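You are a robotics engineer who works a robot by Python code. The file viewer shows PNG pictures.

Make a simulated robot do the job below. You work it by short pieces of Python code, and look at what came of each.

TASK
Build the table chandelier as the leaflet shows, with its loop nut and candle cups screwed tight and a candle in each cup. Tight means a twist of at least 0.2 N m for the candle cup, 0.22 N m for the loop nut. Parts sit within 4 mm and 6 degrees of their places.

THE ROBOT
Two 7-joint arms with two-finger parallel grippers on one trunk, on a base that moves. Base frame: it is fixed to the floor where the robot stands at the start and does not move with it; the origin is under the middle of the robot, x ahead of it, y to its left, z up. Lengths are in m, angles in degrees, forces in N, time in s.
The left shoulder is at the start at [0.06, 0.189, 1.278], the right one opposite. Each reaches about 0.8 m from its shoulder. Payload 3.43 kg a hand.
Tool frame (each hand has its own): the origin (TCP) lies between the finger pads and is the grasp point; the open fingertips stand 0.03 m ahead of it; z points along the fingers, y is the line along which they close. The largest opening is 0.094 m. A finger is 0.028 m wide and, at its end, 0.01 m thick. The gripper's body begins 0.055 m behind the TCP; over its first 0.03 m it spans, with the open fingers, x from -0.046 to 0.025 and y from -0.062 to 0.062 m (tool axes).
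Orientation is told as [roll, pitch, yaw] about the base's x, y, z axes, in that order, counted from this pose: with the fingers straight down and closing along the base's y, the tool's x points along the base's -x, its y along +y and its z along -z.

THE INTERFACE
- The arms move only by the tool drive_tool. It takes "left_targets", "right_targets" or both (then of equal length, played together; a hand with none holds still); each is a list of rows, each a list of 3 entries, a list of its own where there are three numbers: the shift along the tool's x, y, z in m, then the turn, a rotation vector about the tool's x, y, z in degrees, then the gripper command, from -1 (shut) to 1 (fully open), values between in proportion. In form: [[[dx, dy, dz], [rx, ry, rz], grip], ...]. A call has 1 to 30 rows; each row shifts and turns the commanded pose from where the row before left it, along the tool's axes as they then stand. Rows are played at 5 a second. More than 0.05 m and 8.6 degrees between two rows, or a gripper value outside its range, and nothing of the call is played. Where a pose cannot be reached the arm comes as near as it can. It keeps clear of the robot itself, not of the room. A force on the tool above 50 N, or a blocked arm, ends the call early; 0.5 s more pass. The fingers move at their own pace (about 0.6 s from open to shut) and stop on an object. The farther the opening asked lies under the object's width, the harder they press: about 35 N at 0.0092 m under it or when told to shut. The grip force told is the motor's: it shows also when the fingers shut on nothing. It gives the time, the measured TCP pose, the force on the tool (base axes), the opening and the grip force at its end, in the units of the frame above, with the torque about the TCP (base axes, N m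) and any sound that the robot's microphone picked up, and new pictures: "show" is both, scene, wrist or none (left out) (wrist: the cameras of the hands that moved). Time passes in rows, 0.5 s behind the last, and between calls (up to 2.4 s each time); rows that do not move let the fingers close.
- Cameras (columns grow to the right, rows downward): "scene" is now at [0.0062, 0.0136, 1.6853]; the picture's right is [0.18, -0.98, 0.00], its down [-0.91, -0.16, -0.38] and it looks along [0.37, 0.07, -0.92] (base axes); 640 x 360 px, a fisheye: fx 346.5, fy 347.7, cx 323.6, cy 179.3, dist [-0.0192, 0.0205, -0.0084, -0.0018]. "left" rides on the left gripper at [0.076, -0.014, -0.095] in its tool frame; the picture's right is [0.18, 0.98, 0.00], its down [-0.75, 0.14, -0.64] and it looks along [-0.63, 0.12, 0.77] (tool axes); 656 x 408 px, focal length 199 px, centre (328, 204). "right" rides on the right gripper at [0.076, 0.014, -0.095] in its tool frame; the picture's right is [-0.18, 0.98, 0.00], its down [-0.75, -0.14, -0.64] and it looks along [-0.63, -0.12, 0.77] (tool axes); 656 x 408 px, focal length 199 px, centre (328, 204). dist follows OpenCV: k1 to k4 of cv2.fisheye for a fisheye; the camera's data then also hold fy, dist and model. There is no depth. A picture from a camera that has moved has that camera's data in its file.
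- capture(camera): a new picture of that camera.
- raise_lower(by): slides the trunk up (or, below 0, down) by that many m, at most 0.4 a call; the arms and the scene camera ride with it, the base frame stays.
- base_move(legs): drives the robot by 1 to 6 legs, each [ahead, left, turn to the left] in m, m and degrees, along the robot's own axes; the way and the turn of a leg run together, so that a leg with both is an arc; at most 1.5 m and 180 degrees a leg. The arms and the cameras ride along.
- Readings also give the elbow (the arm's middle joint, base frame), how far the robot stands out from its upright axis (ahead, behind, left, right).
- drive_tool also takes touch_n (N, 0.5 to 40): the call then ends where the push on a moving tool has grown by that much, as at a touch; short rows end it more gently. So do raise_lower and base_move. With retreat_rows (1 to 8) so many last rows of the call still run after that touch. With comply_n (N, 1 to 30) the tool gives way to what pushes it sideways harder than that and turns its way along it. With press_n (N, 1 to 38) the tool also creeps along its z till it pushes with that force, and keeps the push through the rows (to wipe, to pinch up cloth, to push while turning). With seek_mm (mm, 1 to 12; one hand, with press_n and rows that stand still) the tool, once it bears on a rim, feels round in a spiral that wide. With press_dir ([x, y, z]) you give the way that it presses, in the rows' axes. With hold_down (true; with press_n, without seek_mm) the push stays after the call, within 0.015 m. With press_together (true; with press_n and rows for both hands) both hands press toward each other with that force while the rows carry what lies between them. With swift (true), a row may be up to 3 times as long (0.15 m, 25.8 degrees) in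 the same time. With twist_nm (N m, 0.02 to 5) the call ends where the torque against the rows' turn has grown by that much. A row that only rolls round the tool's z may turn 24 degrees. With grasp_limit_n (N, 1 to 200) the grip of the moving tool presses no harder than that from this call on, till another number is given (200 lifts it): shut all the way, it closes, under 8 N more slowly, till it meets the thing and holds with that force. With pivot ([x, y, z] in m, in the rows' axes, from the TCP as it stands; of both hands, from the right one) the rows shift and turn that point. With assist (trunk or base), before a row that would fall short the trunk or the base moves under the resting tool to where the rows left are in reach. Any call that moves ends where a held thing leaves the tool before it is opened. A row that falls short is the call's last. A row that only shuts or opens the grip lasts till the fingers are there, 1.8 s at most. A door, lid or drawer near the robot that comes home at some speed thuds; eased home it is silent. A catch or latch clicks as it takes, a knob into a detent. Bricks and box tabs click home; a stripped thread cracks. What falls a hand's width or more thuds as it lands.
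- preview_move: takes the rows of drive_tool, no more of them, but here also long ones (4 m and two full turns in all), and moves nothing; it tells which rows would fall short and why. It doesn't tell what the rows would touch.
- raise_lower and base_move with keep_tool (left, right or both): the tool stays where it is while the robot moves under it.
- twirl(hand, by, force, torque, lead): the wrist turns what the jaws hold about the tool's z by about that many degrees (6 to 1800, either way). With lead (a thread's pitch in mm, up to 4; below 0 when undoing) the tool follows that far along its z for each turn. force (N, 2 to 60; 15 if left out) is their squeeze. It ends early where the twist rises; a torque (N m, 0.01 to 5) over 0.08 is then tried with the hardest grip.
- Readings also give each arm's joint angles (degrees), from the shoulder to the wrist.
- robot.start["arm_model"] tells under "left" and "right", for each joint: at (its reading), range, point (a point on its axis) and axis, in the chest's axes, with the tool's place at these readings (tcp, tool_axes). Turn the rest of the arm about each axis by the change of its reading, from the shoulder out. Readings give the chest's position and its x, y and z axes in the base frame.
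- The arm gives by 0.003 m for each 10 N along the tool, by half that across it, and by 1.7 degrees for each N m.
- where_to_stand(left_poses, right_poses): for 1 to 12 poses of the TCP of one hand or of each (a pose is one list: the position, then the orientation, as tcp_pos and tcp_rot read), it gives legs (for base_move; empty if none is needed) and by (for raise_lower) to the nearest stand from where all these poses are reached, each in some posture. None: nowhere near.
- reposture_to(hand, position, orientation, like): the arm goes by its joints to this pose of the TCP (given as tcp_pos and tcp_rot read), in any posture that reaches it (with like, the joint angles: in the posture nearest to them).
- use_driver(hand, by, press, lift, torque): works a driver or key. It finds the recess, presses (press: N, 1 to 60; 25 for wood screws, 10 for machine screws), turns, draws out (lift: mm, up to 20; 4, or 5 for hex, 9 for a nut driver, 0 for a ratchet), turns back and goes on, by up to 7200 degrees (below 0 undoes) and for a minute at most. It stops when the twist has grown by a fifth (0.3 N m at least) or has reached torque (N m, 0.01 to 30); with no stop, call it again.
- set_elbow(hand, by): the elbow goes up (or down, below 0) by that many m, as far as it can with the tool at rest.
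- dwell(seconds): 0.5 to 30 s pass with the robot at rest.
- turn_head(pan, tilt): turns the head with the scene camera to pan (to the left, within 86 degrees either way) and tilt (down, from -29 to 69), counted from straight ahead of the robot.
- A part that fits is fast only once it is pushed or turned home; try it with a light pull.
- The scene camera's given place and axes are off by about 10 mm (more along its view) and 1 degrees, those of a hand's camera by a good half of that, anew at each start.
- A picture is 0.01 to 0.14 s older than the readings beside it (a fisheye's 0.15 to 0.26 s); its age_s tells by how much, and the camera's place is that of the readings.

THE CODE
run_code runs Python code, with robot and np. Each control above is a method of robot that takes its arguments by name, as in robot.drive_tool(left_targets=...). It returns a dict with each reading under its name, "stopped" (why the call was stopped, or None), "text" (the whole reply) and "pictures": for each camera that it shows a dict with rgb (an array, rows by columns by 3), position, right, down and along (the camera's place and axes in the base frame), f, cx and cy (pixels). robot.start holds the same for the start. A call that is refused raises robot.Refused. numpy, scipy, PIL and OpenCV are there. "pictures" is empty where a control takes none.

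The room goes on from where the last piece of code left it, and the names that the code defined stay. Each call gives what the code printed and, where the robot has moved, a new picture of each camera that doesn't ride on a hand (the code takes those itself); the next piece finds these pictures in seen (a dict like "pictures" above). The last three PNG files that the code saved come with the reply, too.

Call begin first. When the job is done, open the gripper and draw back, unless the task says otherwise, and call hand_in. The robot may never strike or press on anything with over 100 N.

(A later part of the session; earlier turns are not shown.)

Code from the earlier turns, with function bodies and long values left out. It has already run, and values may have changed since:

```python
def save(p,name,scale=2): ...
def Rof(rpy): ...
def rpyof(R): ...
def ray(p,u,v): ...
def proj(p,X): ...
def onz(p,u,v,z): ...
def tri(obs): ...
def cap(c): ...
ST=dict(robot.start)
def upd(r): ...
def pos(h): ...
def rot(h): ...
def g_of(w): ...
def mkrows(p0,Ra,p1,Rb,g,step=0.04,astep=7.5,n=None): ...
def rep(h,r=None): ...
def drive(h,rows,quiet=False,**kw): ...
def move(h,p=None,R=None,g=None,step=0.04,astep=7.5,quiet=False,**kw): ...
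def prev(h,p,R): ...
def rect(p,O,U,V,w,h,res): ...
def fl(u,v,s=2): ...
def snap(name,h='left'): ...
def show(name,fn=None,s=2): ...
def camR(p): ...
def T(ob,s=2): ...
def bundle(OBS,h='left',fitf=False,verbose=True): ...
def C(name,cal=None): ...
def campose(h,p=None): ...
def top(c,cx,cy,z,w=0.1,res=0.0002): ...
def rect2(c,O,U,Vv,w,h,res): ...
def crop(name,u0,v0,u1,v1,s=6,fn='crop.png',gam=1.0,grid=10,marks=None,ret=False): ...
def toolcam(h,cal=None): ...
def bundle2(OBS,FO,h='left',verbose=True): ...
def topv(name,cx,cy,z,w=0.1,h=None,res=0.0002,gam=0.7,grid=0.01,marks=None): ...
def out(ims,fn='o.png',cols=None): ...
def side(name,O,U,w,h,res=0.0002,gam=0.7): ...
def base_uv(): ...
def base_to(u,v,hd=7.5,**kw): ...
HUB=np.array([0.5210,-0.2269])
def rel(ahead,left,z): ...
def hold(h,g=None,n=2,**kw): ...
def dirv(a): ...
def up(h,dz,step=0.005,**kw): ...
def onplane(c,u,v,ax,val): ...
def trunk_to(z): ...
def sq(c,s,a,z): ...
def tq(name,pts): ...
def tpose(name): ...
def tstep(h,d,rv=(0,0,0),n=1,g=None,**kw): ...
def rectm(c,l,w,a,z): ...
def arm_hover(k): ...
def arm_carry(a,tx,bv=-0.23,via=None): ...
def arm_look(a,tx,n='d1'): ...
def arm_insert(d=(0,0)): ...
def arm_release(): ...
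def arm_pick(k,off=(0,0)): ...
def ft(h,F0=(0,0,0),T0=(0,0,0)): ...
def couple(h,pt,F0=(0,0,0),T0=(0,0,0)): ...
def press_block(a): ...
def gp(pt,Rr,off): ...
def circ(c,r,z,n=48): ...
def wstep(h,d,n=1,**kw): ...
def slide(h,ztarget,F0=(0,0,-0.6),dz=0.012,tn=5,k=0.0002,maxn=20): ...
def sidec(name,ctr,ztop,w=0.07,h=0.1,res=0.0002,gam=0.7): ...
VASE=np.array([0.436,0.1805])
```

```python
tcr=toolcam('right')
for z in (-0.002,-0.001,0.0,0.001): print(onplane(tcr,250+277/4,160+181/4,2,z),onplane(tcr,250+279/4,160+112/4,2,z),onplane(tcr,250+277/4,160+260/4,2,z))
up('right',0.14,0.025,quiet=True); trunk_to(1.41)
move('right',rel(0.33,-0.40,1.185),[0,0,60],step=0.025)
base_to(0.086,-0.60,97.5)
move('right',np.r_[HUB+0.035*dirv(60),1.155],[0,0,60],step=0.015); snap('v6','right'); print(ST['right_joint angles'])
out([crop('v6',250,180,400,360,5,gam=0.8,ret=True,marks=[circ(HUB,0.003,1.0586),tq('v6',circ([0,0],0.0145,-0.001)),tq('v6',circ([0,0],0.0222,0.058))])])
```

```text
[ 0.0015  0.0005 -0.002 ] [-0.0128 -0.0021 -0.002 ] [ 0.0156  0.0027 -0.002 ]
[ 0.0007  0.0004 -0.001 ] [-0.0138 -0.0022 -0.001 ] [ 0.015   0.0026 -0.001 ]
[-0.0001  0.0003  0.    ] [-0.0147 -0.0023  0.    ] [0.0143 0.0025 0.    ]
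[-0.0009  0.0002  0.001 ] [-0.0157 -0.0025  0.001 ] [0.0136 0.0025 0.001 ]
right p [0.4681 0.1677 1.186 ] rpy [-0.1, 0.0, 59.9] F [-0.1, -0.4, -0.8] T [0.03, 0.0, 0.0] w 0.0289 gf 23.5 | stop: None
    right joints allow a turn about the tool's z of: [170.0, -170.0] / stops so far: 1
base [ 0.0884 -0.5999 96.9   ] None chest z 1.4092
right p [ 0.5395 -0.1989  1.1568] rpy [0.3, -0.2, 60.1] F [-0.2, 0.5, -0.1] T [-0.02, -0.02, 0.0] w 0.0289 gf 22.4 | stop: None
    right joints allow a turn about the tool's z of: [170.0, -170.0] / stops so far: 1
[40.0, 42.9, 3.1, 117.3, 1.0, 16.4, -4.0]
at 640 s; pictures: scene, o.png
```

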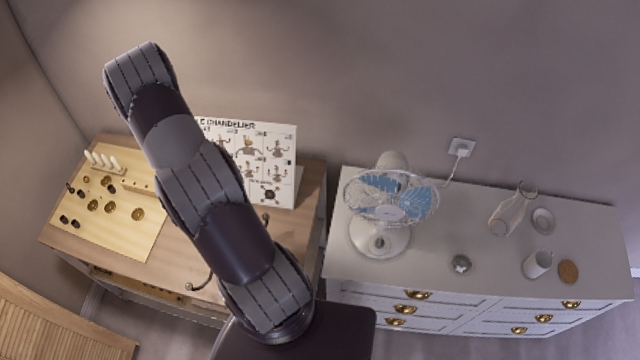

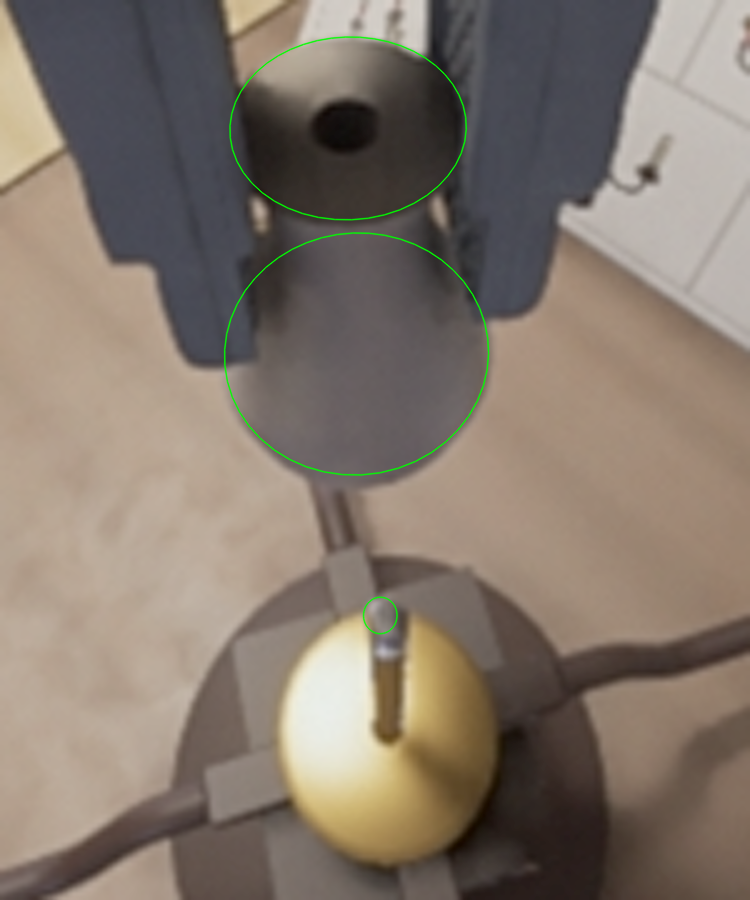

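```python
o,R=tpose('v6'); tip=onz(C('v6'),250+386/5,180+615/5,1.0586); hb=o+R@np.array([0.0003,0.0003,0.079]); print(tip,hb)
wstep('right',[tip[0]-hb[0],tip[1]-hb[1],-0.008],n=4)
r=up('right',-0.025,0.002,touch_n=2.5); print('bottom',pos('right')[2]-0.079)
```

```text
[ 0.5218 -0.2275  1.0586] [ 0.5387 -0.1995  1.078 ]
right p [ 0.5213 -0.2271  1.149 ] rpy [0.3, -0.2, 60.1] F [0.0, -0.6, -1.0] T [0.04, -0.01, 0.03] w 0.0289 gf 23.1 | stop: None
    right joints allow a turn about the tool's z of: [180.0, -170.0] / stops so far: 1
right p [ 0.5216 -0.227   1.1272] rpy [0.3, -0.1, 60.1] F [-0.5, -0.1, 0.3] T [-0.05, -0.02, -0.01] w 0.0289 gf 22.6 | stop: stopped in row 13 (right hand): the force on the tool changed by as much as was asked; the commanded pose now lies on the row's line, as far along as the tool got
    right joints allow a turn about the tool's z of: [180.0, -170.0] / stops so far: 1 / stopped in row 13 (right hand): the force on the tool changed by as much as was asked; the commanded pose now lies on the row's line, as far along as the tool got
bottom 1.0482
at 645 s; pictures: scene
```

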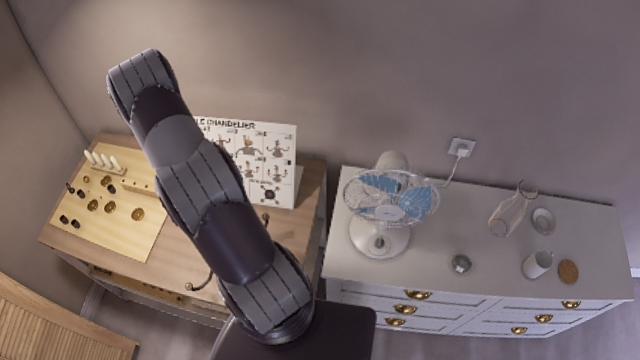

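```python
slide('right',1.031,F0=(0,0,-0.8))
snap('v7','right'); out([crop(n,250,160,400,330,5,gam=0.8,ret=True) for n in ('v6','v7')])
```

```text
[ 0.5214 -0.2266  1.1146] [ 0.5 -0.5 -0.5] [-0.06, 0.01, -0.02] 
[ 0.5215 -0.2283  1.104 ] [0.1 0.1 0.6] [-0.01, 0.01, 0.01] 
[ 0.5222 -0.2268  1.0914] [-0.9 -1.  -0.4] [-0.02, 0.01, -0.02] 
[ 0.5214 -0.2272  1.0795] [-0.1 -0.4  0.9] [0.02, 0.03, -0.02] 
[ 0.5221 -0.2273  1.0673] [ 0.4 -0.4  0.4] [-0.04, 0.03, 0.02] 
[ 0.5216 -0.227   1.0562] [-2.2 -1.7 -0.2] [-0.04, 0.06, 0.01] 
[ 0.5211 -0.228   1.0442] [ 0.2  0.7 -0.6] [0.0, -0.01, 0.01] 
[ 0.5201 -0.2279  1.0318] [1.4 0.6 0.8] [0.0, -0.01, -0.02]
at 661 s; pictures: scene, o.png
```

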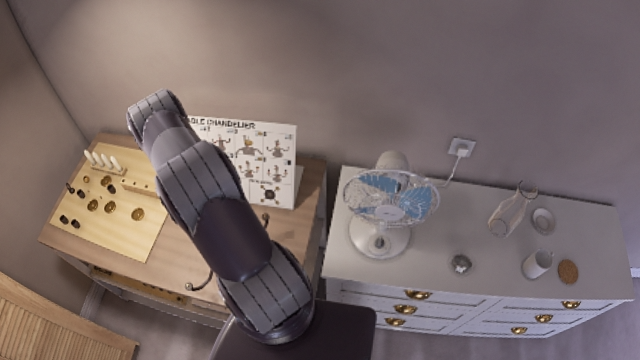

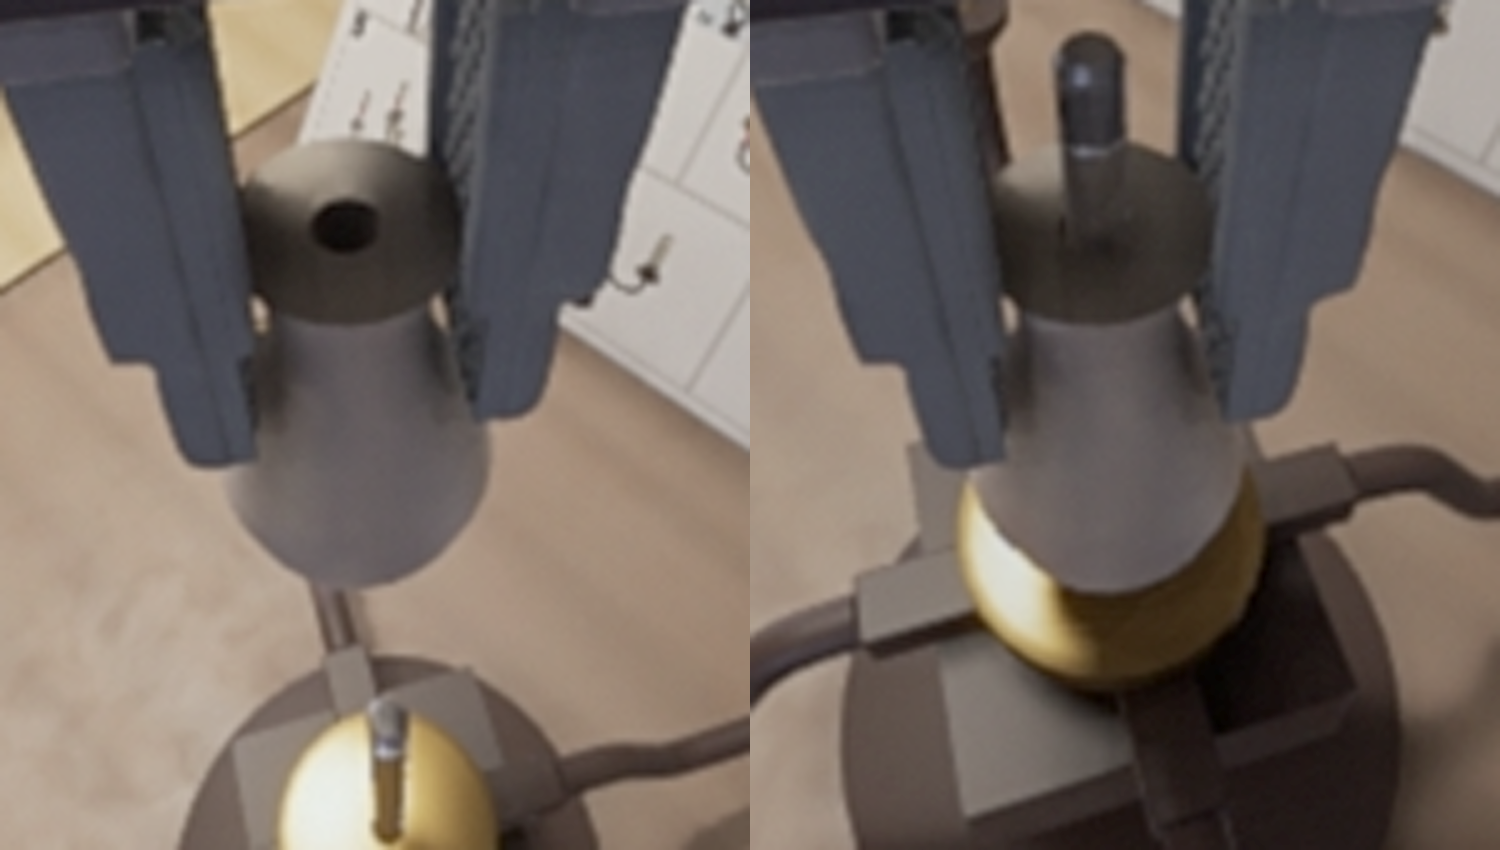

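```python
r=up('right',-0.014,0.0015,touch_n=4); print('bottom',pos('right')[2]-0.079)
hold('right',g_of(0.055),4,grasp_limit_n=200)
up('right',0.03,0.01,touch_n=5,quiet=True); up('right',0.07,0.025,quiet=True); snap('v8','right')
up('right',0.04,0.025,quiet=True)
move('right',rel(0.28,-0.42,1.17),[0,0,45],quiet=True)
base_to(0.09,0.14,97.5)
trunk_to(1.25)
BALL=np.array([0.6127,0.5991])
move('right',np.r_[BALL+[0,0],1.0],[0,0,45],g=g_of(0.06)); snap('w1','right'); show('w1')
out([crop('v8',250,160,400,330,4,gam=0.8,ret=True),topv('w1',BALL[0],BALL[1],0.842,0.06,res=0.00012,marks=[circ(BALL,0.015,0),circ(BALL,0.004,0)])])
```

```text
right p [ 0.5222 -0.2267  1.0245] rpy [0.2, -0.2, 60.0] F [0.2, 0.0, -0.7] T [-0.02, 0.0, 0.0] w 0.0289 gf 22.8 | stop: stopped in row 7 (right hand): the force on the tool changed by as much as was asked; the commanded pose now lies on the row's line, as far along as the tool got
    right joints allow a turn about the tool's z of: [340.0, -330.0] / stops so far: 1 / stopped in row 7 (right hand): the force on the tool changed by as much as was asked; the commanded pose now lies on the row's line, as far along as the tool got
bottom 0.9455
right p [ 0.5223 -0.2264  1.024 ] rpy [0.2, -0.2, 60.0] F [0.5, 0.1, -0.1] T [0.0, -0.02, 0.01] w 0.0546 gf 0.1 | stop: None
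    right joints allow a turn about the tool's z of: [340.0, -330.0] / stops so far: 1
base [ 0.0851  0.1425 97.    ] None chest z 1.4118
right p [0.6116 0.5962 0.9998] rpy [0.0, 0.1, 45.1] F [0.5, 0.0, -0.1] T [0.0, -0.06, 0.01] w 0.0596 gf 0.1 | stop: None
    right joints allow a turn about the tool's z of: [170.0, -170.0] / stops so far: 1
at 679 s; pictures: scene, w1.png, o.png
```

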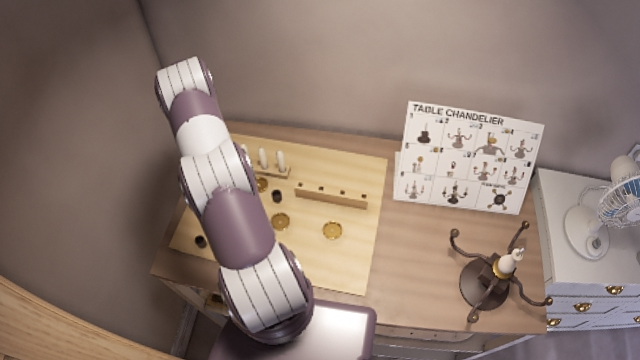

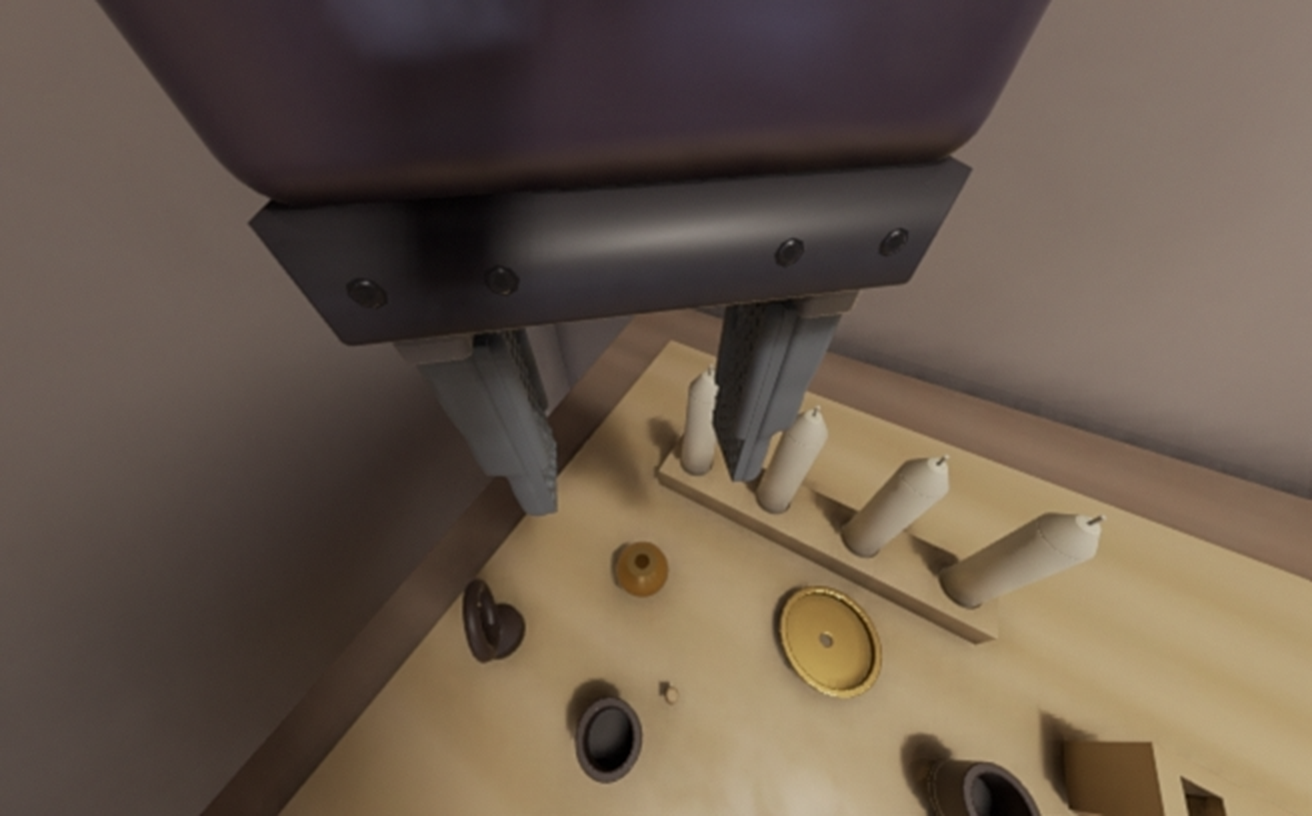

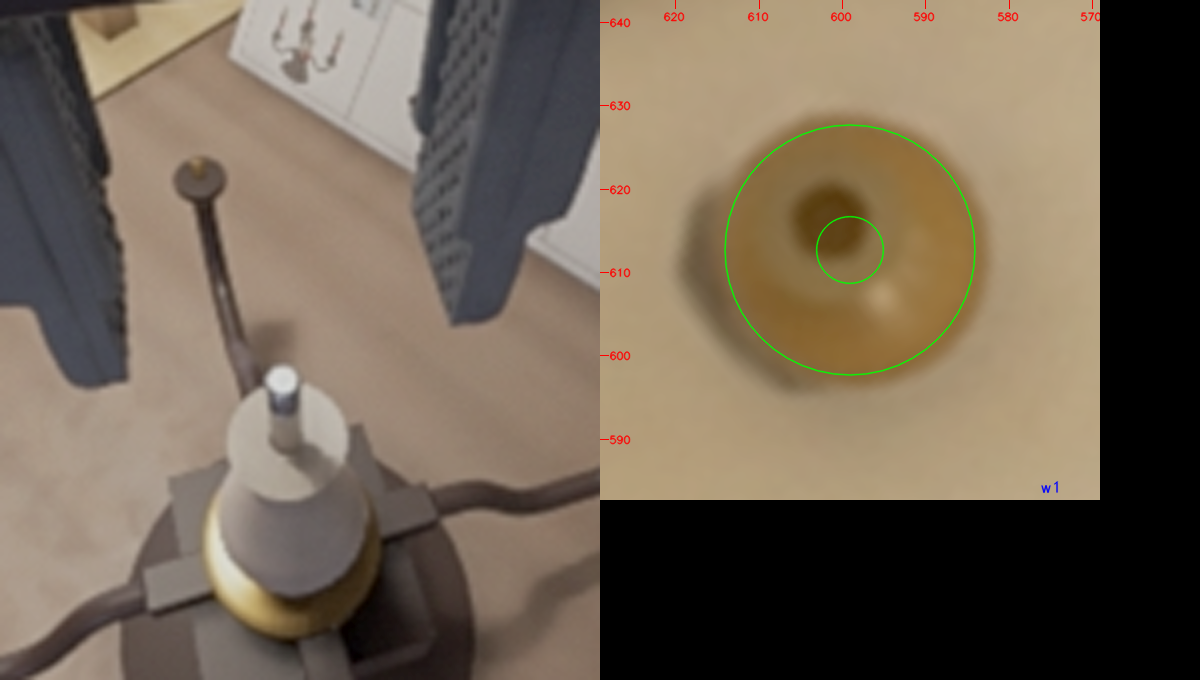

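```python
BALL=np.array([0.6127,0.5987])
trunk_to(1.21)
move('right',np.r_[BALL,0.96],[0,0,15],g=g_of(0.052),quiet=True)
move('right',np.r_[BALL,0.90],[0,0,15],step=0.012,touch_n=4); snap('w2','right')
out([topv('w2',BALL[0],BALL[1],0.8405,0.06,res=0.00012,marks=[circ(BALL,0.0155,0),circ(BALL,0.004,0)]),topv('w2',BALL[0],BALL[1],0.854,0.06,res=0.00012,marks=[circ(BALL,0.004,0)]),crop('w2',220,150,440,330,3,gam=0.8,ret=True)])
print(tpose('w2')[0],ST['right_joint angles'])
```

```text
right p [0.6122 0.6006 0.8992] rpy [0.6, -0.2, 14.7] F [0.2, 0.3, -0.1] T [0.02, 0.05, -0.02] w 0.0513 gf 0.1 | stop: None
    right joints allow a turn about the tool's z of: [140.0, -200.0] / stops so far: 1
[0.6117 0.5996 0.8993] [52.1, 69.7, -0.7, 70.4, 0.5, 40.1, 29.7]
at 685 s; pictures: scene, o.png
```

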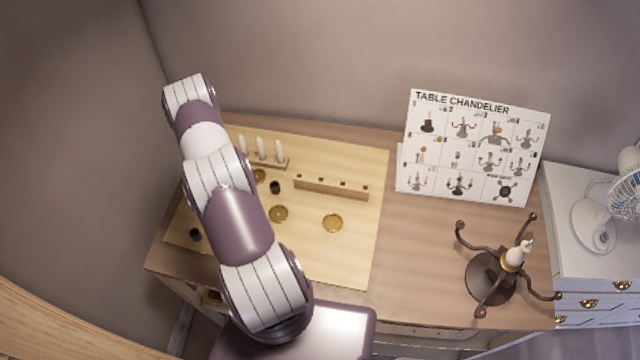

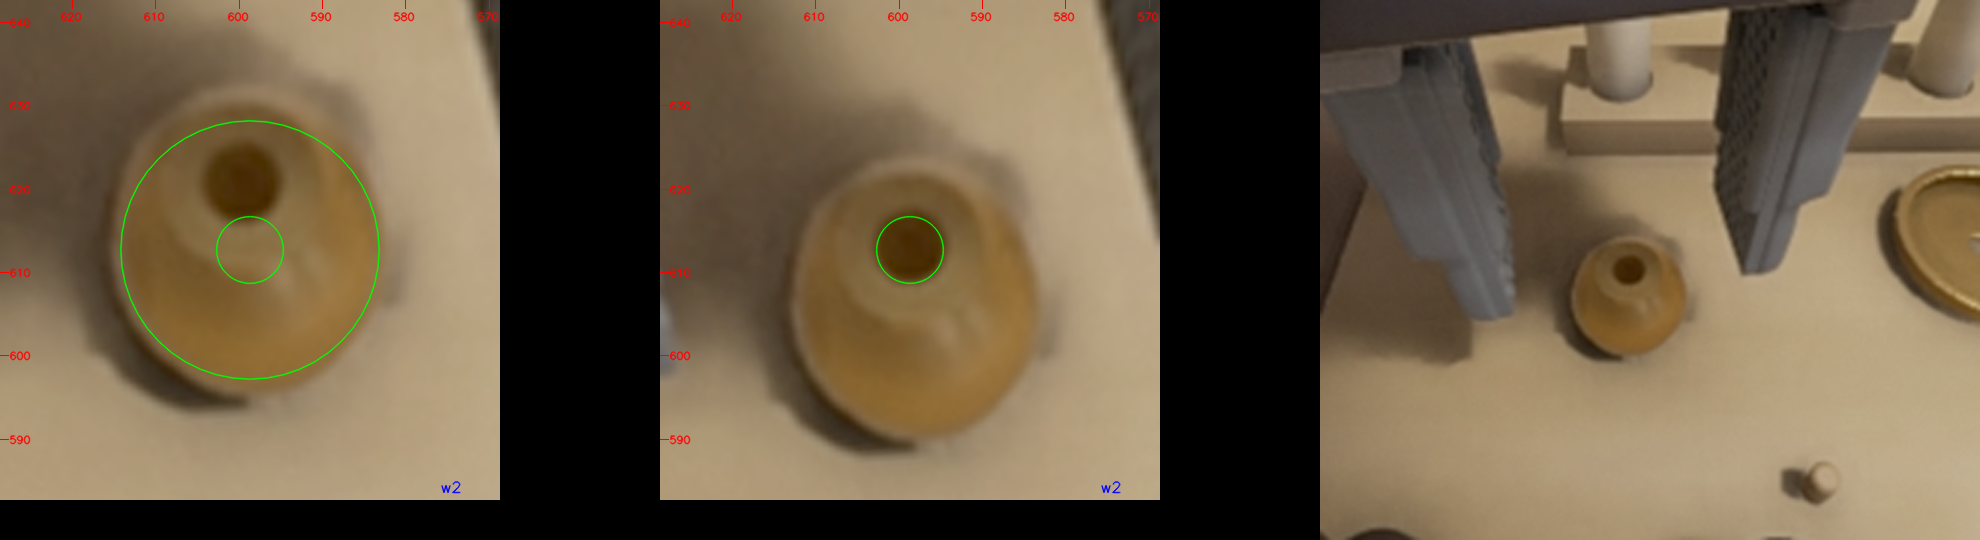

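```python
move('right',np.r_[pos('right')[:2]+[0.0012,-0.001],0.875],[0,0,15],step=0.008,touch_n=4,quiet=True)
r=up('right',0.8635-pos('right')[2],0.004,touch_n=4); snap('w3','right')
hold('right',-1,4); snap('w4','right')
r=up('right',0.02,0.003,touch_n=6); hold('right',n=3); snap('w5','right')
out([crop(n,270,170,380,280,5,gam=0.8,ret=True) for n in ('w3','w4','w5')])
```

```text
right p [0.6145 0.5994 0.8636] rpy [0.1, 0.4, 14.9] F [0.0, 0.4, 0.0] T [-0.01, -0.01, 0.03] w 0.0513 gf 0.1 | stop: None
    right joints allow a turn about the tool's z of: [140.0, -200.0] / stops so far: 1
right p [0.6143 0.599  0.8638] rpy [0.1, -0.1, 14.8] F [0.2, -0.5, 0.3] T [-0.01, 0.02, -0.01] w 0.031 gf 34.5 | stop: None
    right joints allow a turn about the tool's z of: [140.0, -200.0] / stops so far: 1
right p [0.6156 0.5998 0.8841] rpy [0.1, -0.1, 14.8] F [0.1, -0.4, -1.0] T [0.0, -0.03, -0.01] w 0.031 gf 35.3 | stop: None
    right joints allow a turn about the tool's z of: [140.0, -200.0] / stops so far: 1
right p [0.6153 0.5999 0.8846] rpy [0.1, -0.1, 14.8] F [0.1, 0.0, -1.3] T [0.0, -0.01, 0.03] w 0.031 gf 34.5 | stop: None
    right joints allow a turn about the tool's z of: [140.0, -200.0] / stops so far: 1
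at 693 s; pictures: scene, o.png
```

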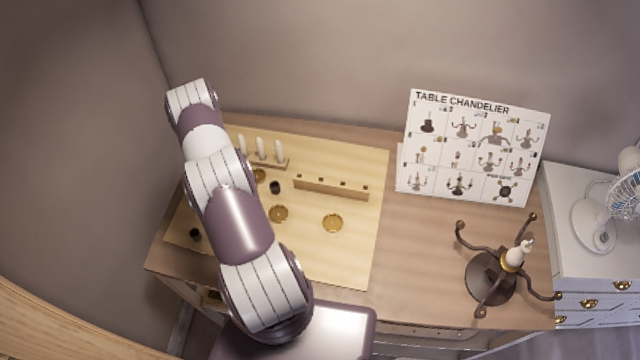

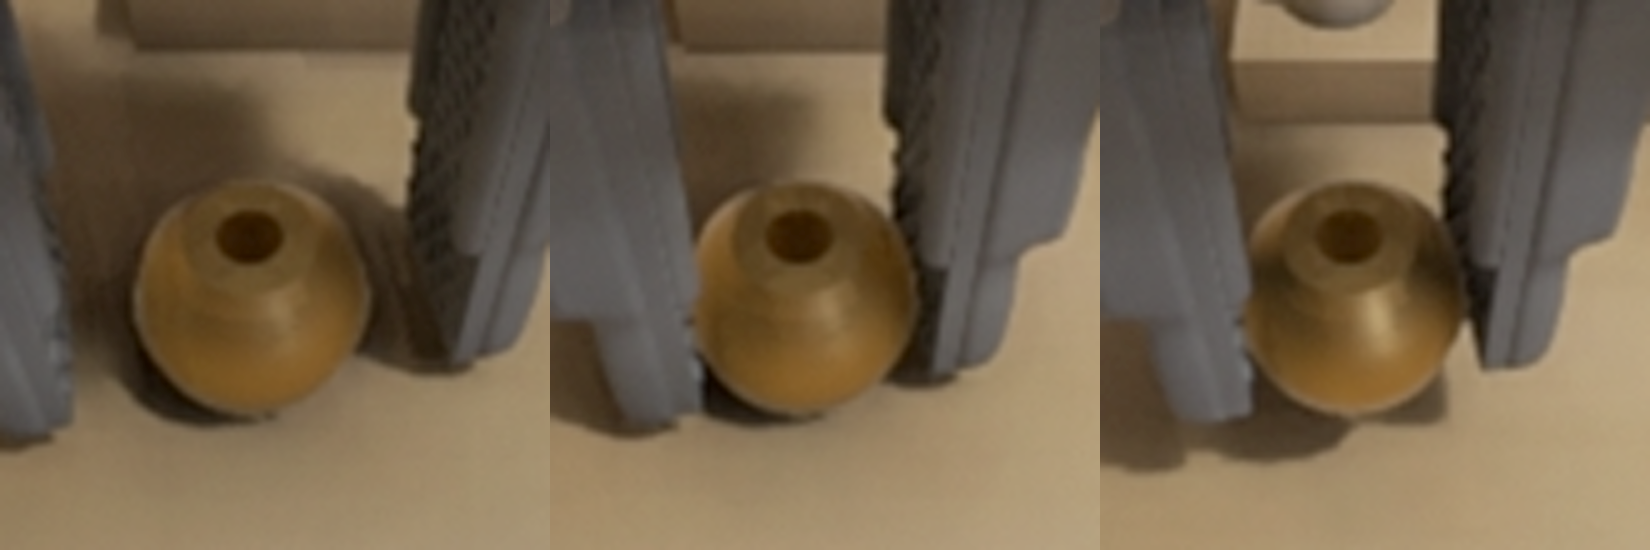

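```python
bt=onplane(tcr,270+249/5,170+237/5,2,0.0097); print(bt); ballT=np.array([bt[0],bt[1],0.0372])
def to_chand(bv=-0.60,z=1.16,yaw=60,tz=1.41):
    h='right'
    if pos(h)[2]<1.0: up(h,1.0-pos(h)[2],0.02,quiet=True)
    trunk_to(tz)
    move(h,rel(0.31,-0.40,z),[0,0,yaw],step=0.03,quiet=True)
    base_to(0.086,bv,97.5)
to_chand()
move('right',np.r_[HUB+0.028*dirv(60),1.108],[0,0,60],step=0.015); snap('w6','right')
out([crop('w6',270,180,380,330,6,gam=0.8,ret=True,marks=[circ(HUB,0.003,1.0586),tq('w6',circ(bt,0.0042,0.0097))])])
```

```text
[0.0021 0.0005 0.0097]
base [ 0.0917 -0.6058 96.8   ] None chest z 1.4098
right p [ 0.5359 -0.2017  1.1088] rpy [-0.2, -0.2, 60.0] F [0.7, -1.0, -0.9] T [0.01, 0.0, 0.02] w 0.031 gf 35.4 | stop: None
    right joints allow a turn about the tool's z of: [170.0, -170.0] / stops so far: 1
at 706 s; pictures: scene, o.png
```

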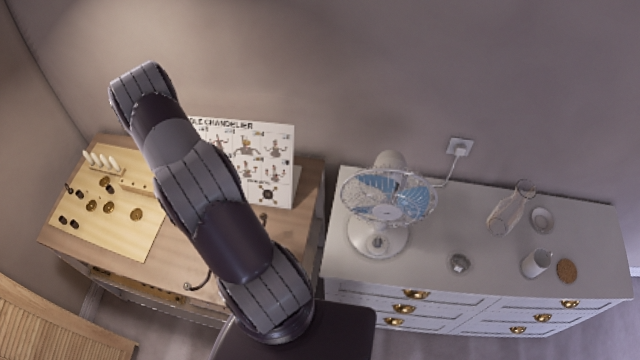

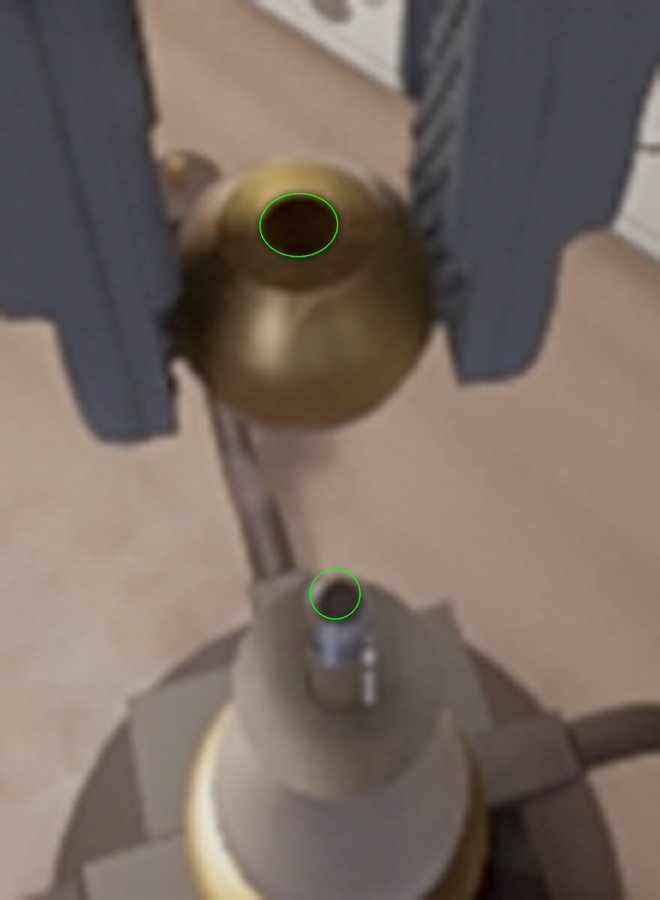

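```python
o,R=tpose('w6'); tip=onz(C('w6'),270+337/6,180+598/6,1.0586); hb=o+R@ballT; print(tip,hb)
wstep('right',[tip[0]-hb[0],tip[1]-hb[1],-0.005],n=4)
r=up('right',-0.016,0.002,touch_n=3); print('bottom',pos('right')[2]-0.0372)
if pos('right')[2]-0.0372<1.055:
    slide('right',1.026+0.0372+0.005,F0=(0,0,-1.0))
    r=up('right',-0.010,0.0015,touch_n=4); print('bottom',pos('right')[2]-0.0372)
snap('w7','right'); out([crop('w7',270,180,380,330,6,gam=0.8,ret=True)])
```

```text
[ 0.5208 -0.2274  1.0586] [ 0.5345 -0.2047  1.0716]
right p [ 0.5219 -0.2256  1.1032] rpy [-0.2, -0.2, 60.3] F [-0.7, 0.7, -0.9] T [-0.01, 0.0, -0.01] w 0.031 gf 34.6 | stop: None
    right joints allow a turn about the tool's z of: [170.0, -170.0] / stops so far: 1
right p [ 0.5229 -0.226   1.087 ] rpy [-0.2, -0.2, 60.3] F [-0.4, -0.5, -0.8] T [-0.04, 0.04, 0.0] w 0.031 gf 34.7 | stop: None
    right joints allow a turn about the tool's z of: [170.0, -180.0] / stops so far: 1
bottom 1.0498
[ 0.5223 -0.2274  1.0748] [-0.5 -0.8 -1.8] [-0.01, 0.01, 0.01] 
[ 0.5213 -0.226   1.0688] [-0.8 -0.6 -1. ] [-0.08, 0.01, 0.01] 
right p [ 0.5227 -0.2243  1.0642] rpy [-0.2, -0.1, 60.2] F [-0.9, -1.4, -0.8] T [-0.02, 0.0, 0.02] w 0.031 gf 34.7 | stop: stopped in row 6 (right hand): the force on the tool changed by as much as was asked; the commanded pose now lies on the row's line, as far along as the tool got
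    right joints allow a turn about the tool's z of: [330.0, -330.0] / stops so far: 1 / stopped in row 6 (right hand): the force on the tool changed by as much as was asked; the commanded pose now lies on the row's line, as far along as the tool got
bottom 1.0270000000000001
at 715 s; pictures: scene, o.png
```

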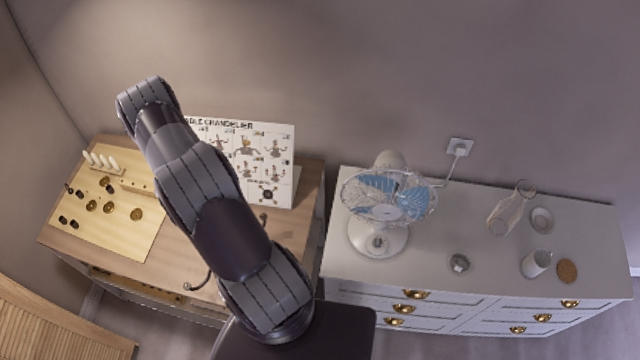

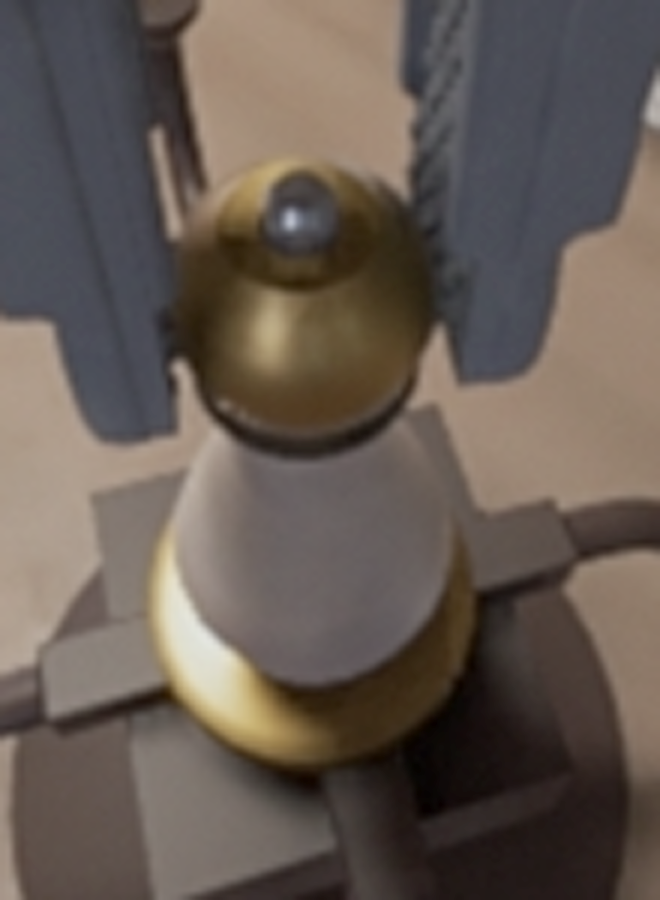

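```python
hold('right',g_of(0.055),4)
up('right',0.03,0.01,touch_n=5,quiet=True); snap('w8','right'); up('right',0.07,0.025,quiet=True)
def to_board(bv,tz=1.24,z=1.17,yaw=45):
    move('right',rel(0.28,-0.42,z),[0,0,yaw],quiet=True)
    base_to(0.088,bv,97.5)
    trunk_to(tz)
to_board(0.14)
NUT=np.array([0.5373,0.648])
move('right',np.r_[NUT-0.02*dirv(45),0.96],[0,0,45],g=1,quiet=True); snap('n1','right')
move('right',np.r_[NUT-0.02*dirv(120),0.96],[0,0,120],quiet=True); snap('n2','right')
move('right',np.r_[NUT-0.02*dirv(45),0.97],[0,0,45],quiet=True)
move('right',np.r_[NUT-0.02*dirv(-20),0.97],[0,0,-20],quiet=True); snap('n3','right')
out([crop(n,260,170,400,310,4,gam=0.6,ret=True) for n in ('n1','n2','n3')])
```

```text
right p [ 0.5228 -0.226   1.0646] rpy [-0.2, -0.1, 60.2] F [0.1, 0.6, -0.1] T [0.0, 0.0, -0.01] w 0.0554 gf 0.1 | stop: None
    right joints allow a turn about the tool's z of: [330.0, -330.0] / stops so far: 1
base [ 0.0801  0.1397 97.    ] None chest z 1.4097
at 739 s; pictures: scene, o.png
```

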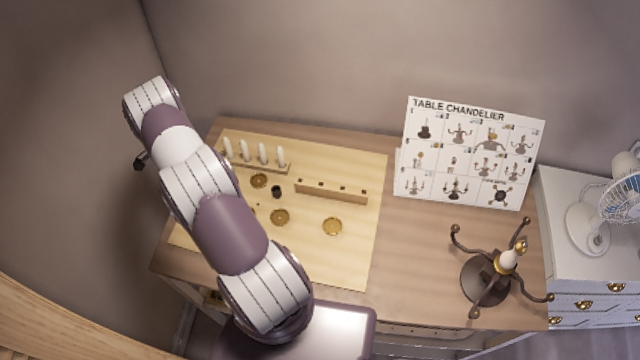

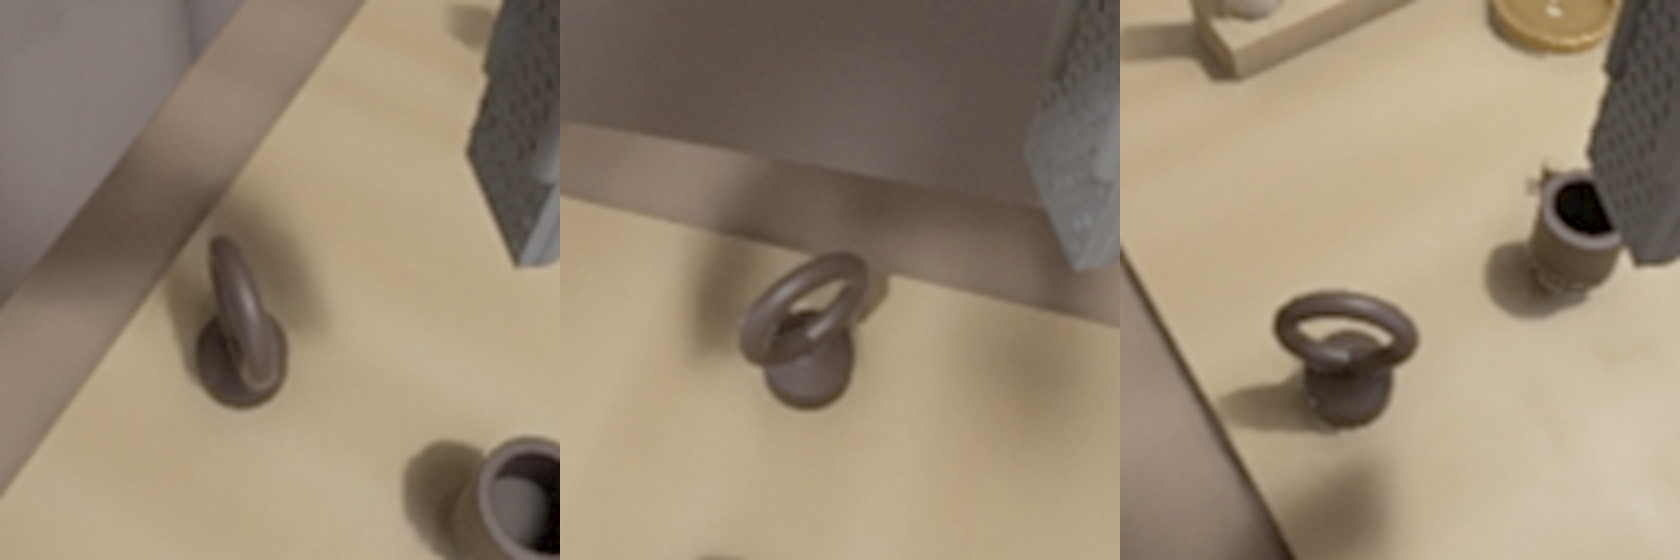

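```python
def ringpts(c,zc,r,az,n=48,off=0): return np.array([np.r_[c+dirv(az)*r*np.cos(t)+dirv(az+90)*off,zc+r*np.sin(t)] for t in np.linspace(0,2*np.pi,n+1)])
def around(name,X,half=25,s=8,**kw):
    u,v=np.round(proj(C(name),X)).astype(int); u=int(np.clip(u,half,656-half)); v=int(np.clip(v,half,408-half))
    return crop(name,u-half,v-half,u+half,v+half,s,ret=True,**kw)
def nutview(NUT,az,zc=0.864,r=0.0145,names=('n1','n2','n3','a1','a4','m1','m3','r1')):
    mk=[ringpts(NUT,zc,r,az),circ(NUT,0.013,0.8265),circ(NUT,0.013,0.8385)]
    out([around(n,np.r_[NUT,0.853],half=32 if n in('a1','r1') else 25,s=6 if n in ('a1','r1') else 8,gam=0.6,marks=mk) for n in names],cols=4)
nutview(NUT,62)
```

```text
at 739 s; pictures: o.png
```

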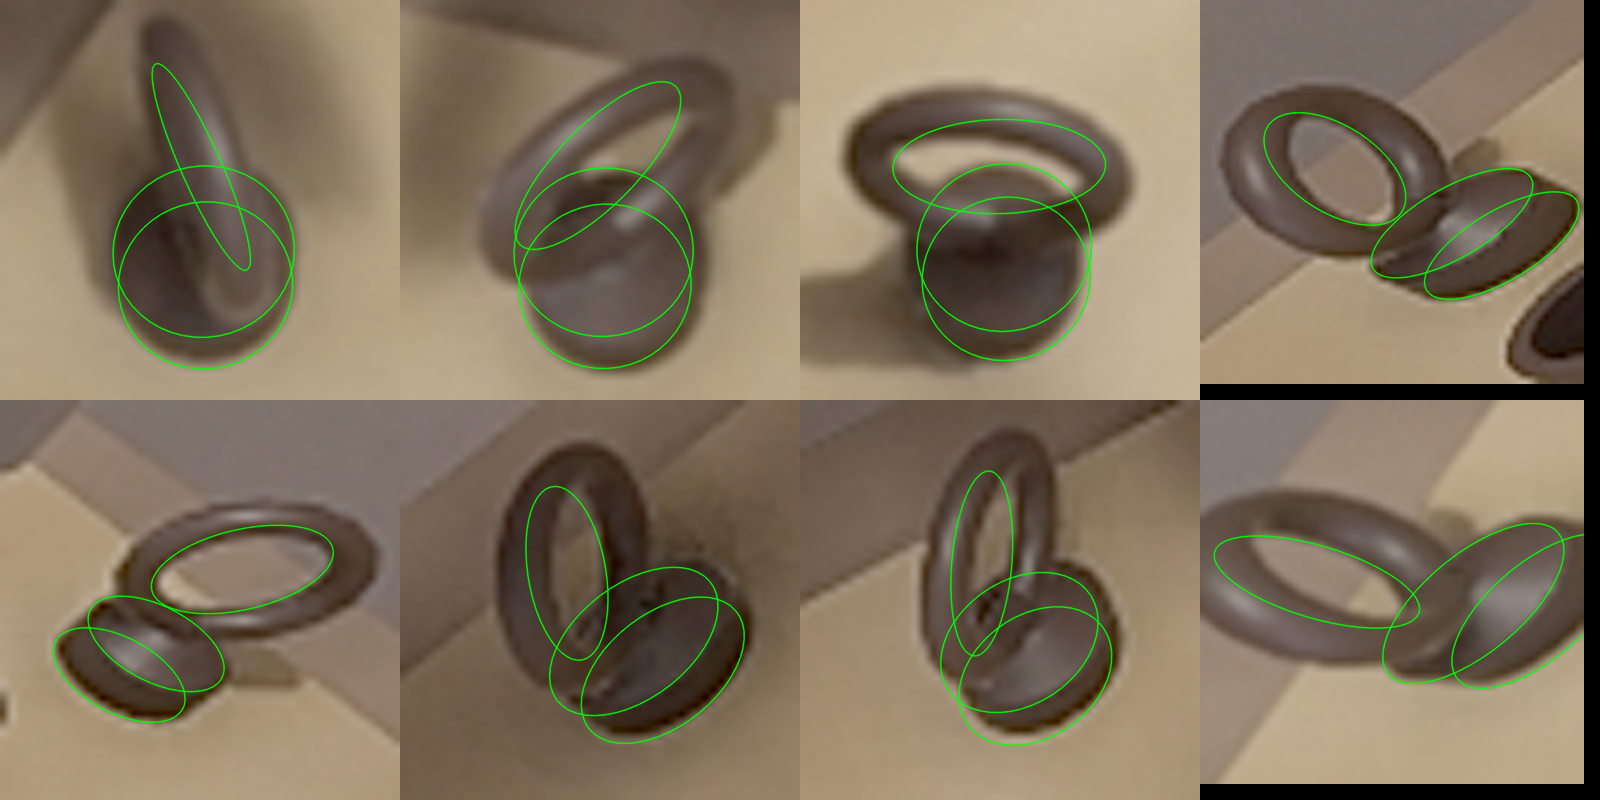

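```python
move('right',np.r_[NUT,0.96],[0,0,56],g=g_of(0.04),quiet=True)
move('right',np.r_[NUT,0.92],[0,0,56],step=0.01,touch_n=4); snap('n4','right')
def nutmk(NUT,az,z0=0.8265): return [ringpts(NUT,z0+0.0375,0.016,az),circ(NUT,0.013,z0),circ(NUT,0.013,z0+0.010)]
out([around(n,np.r_[NUT,0.853],half=32,s=8,gam=0.6,marks=nutmk(NUT,56)) for n in ('n4','n1','n2','n3','a4','m1')],cols=3)
print(tpose('n4')[0])
```

```text
right p [0.538  0.6474 0.9193] rpy [0.1, -0.1, 56.0] F [-0.4, 0.0, -0.8] T [-0.01, -0.01, 0.0] w 0.0399 gf 0.1 | stop: None
    right joints allow a turn about the tool's z of: [170.0, -170.0] / stops so far: 1
[0.5367 0.6469 0.9195]
at 744 s; pictures: scene, o.png
```

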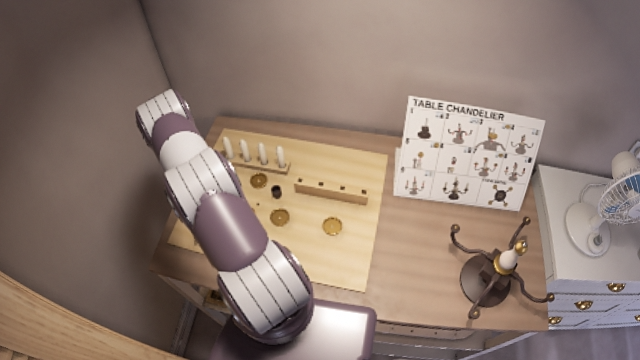

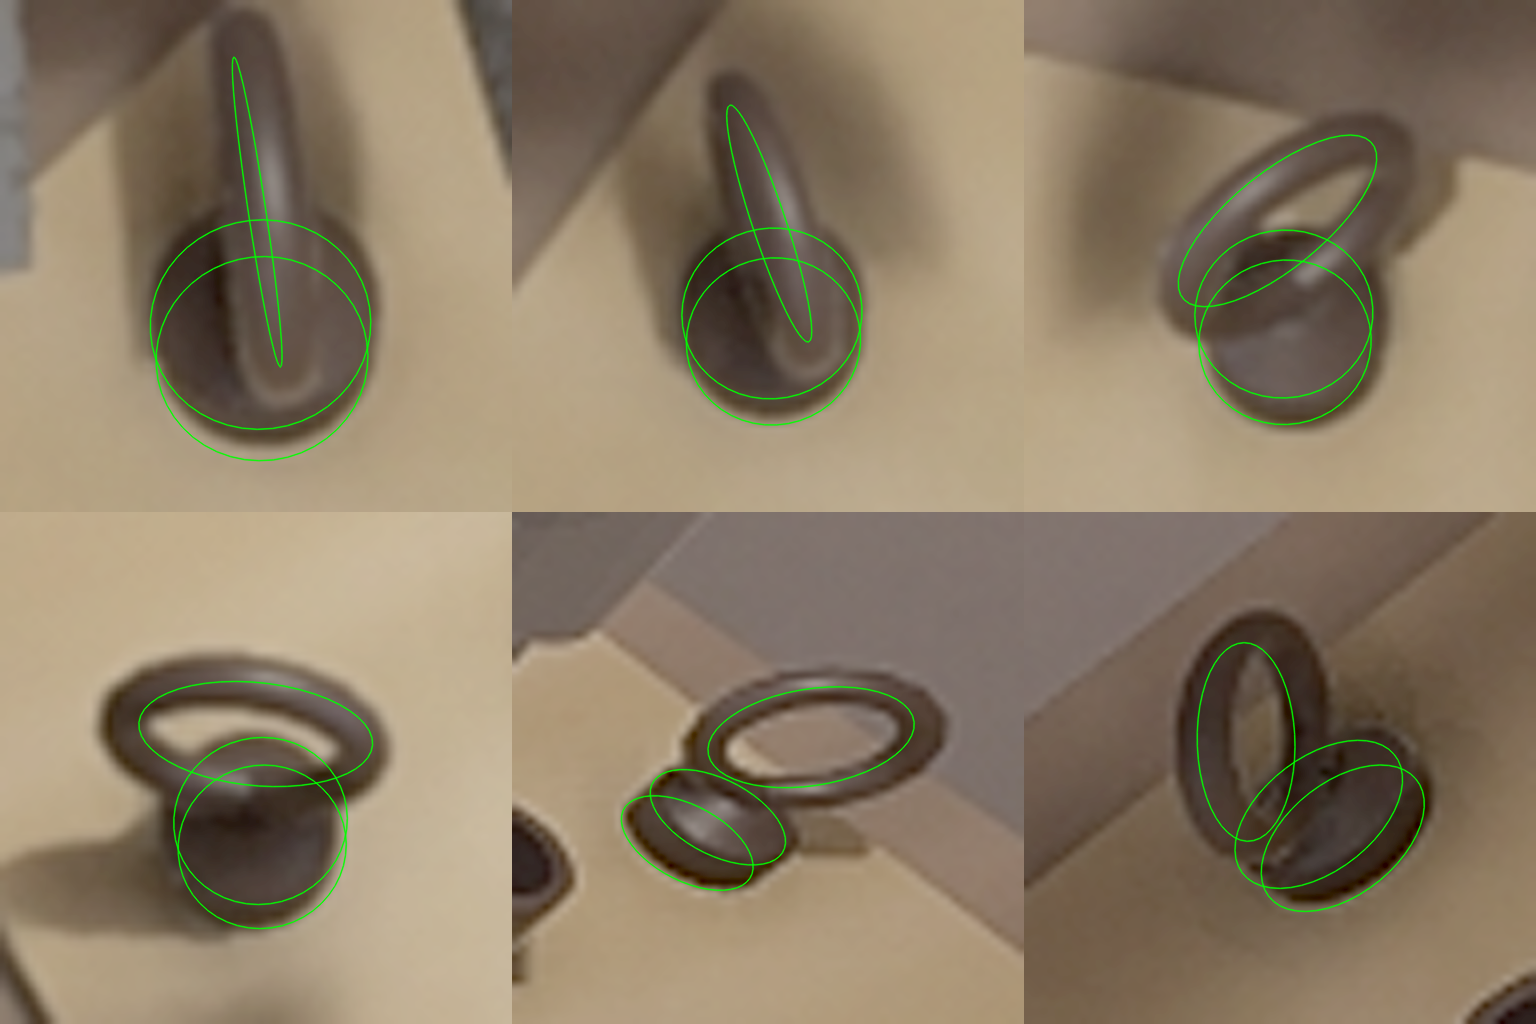

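```python
move('right',np.r_[pos('right')[:2]+[0.0014,0.0014],0.895],[0,0,54.5],g=g_of(0.03),step=0.008,touch_n=4,quiet=True)
r=up('right',0.8815-pos('right')[2],0.004,touch_n=3.5); snap('n5','right')
hold('right',-1,4); snap('n6','right')
r=up('right',0.02,0.003,touch_n=6); hold('right',n=3); snap('n7','right')
def tmk(n,x=0,y=0,zb=0.055): return [tq(n,np.array([[x+0.016*np.cos(t),y,zb-0.0375+0.016*np.sin(t)] for t in np.linspace(0,6.2832,49)])),tq(n,circ([x,y],0.013,zb)),tq(n,circ([x,y],0.013,zb-0.01))]
out([crop(n,280,170,365,290,7,gam=0.6,ret=True,marks=tmk(n)) for n in ('n5','n6','n7')])
```

```text
right p [0.5379 0.647  0.8809] rpy [-0.2, -0.1, 54.8] F [0.1, 0.4, 0.2] T [0.02, 0.02, 0.0] w 0.0297 gf 0.2 | stop: None
    right joints allow a turn about the tool's z of: [170.0, -170.0] / stops so far: 1
right p [0.5371 0.6478 0.8814] rpy [-0.1, 0.0, 54.4] F [-0.1, -0.8, 1.0] T [-0.02, 0.04, -0.02] w 0.0107 gf 35.4 | stop: None
    right joints allow a turn about the tool's z of: [170.0, -170.0] / stops so far: 1
right p [0.5379 0.6461 0.9025] rpy [-0.1, 0.0, 54.4] F [-0.3, 0.0, -0.5] T [0.01, 0.04, 0.0] w 0.0107 gf 35.1 | stop: None
    right joints allow a turn about the tool's z of: [170.0, -170.0] / stops so far: 1
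right p [0.5374 0.6476 0.9022] rpy [-0.1, -0.1, 54.4] F [0.6, 0.2, -1.4] T [0.03, 0.0, 0.01] w 0.0107 gf 35.3 | stop: None
    right joints allow a turn about the tool's z of: [170.0, -170.0] / stops so far: 1
at 752 s; pictures: scene, o.png
```

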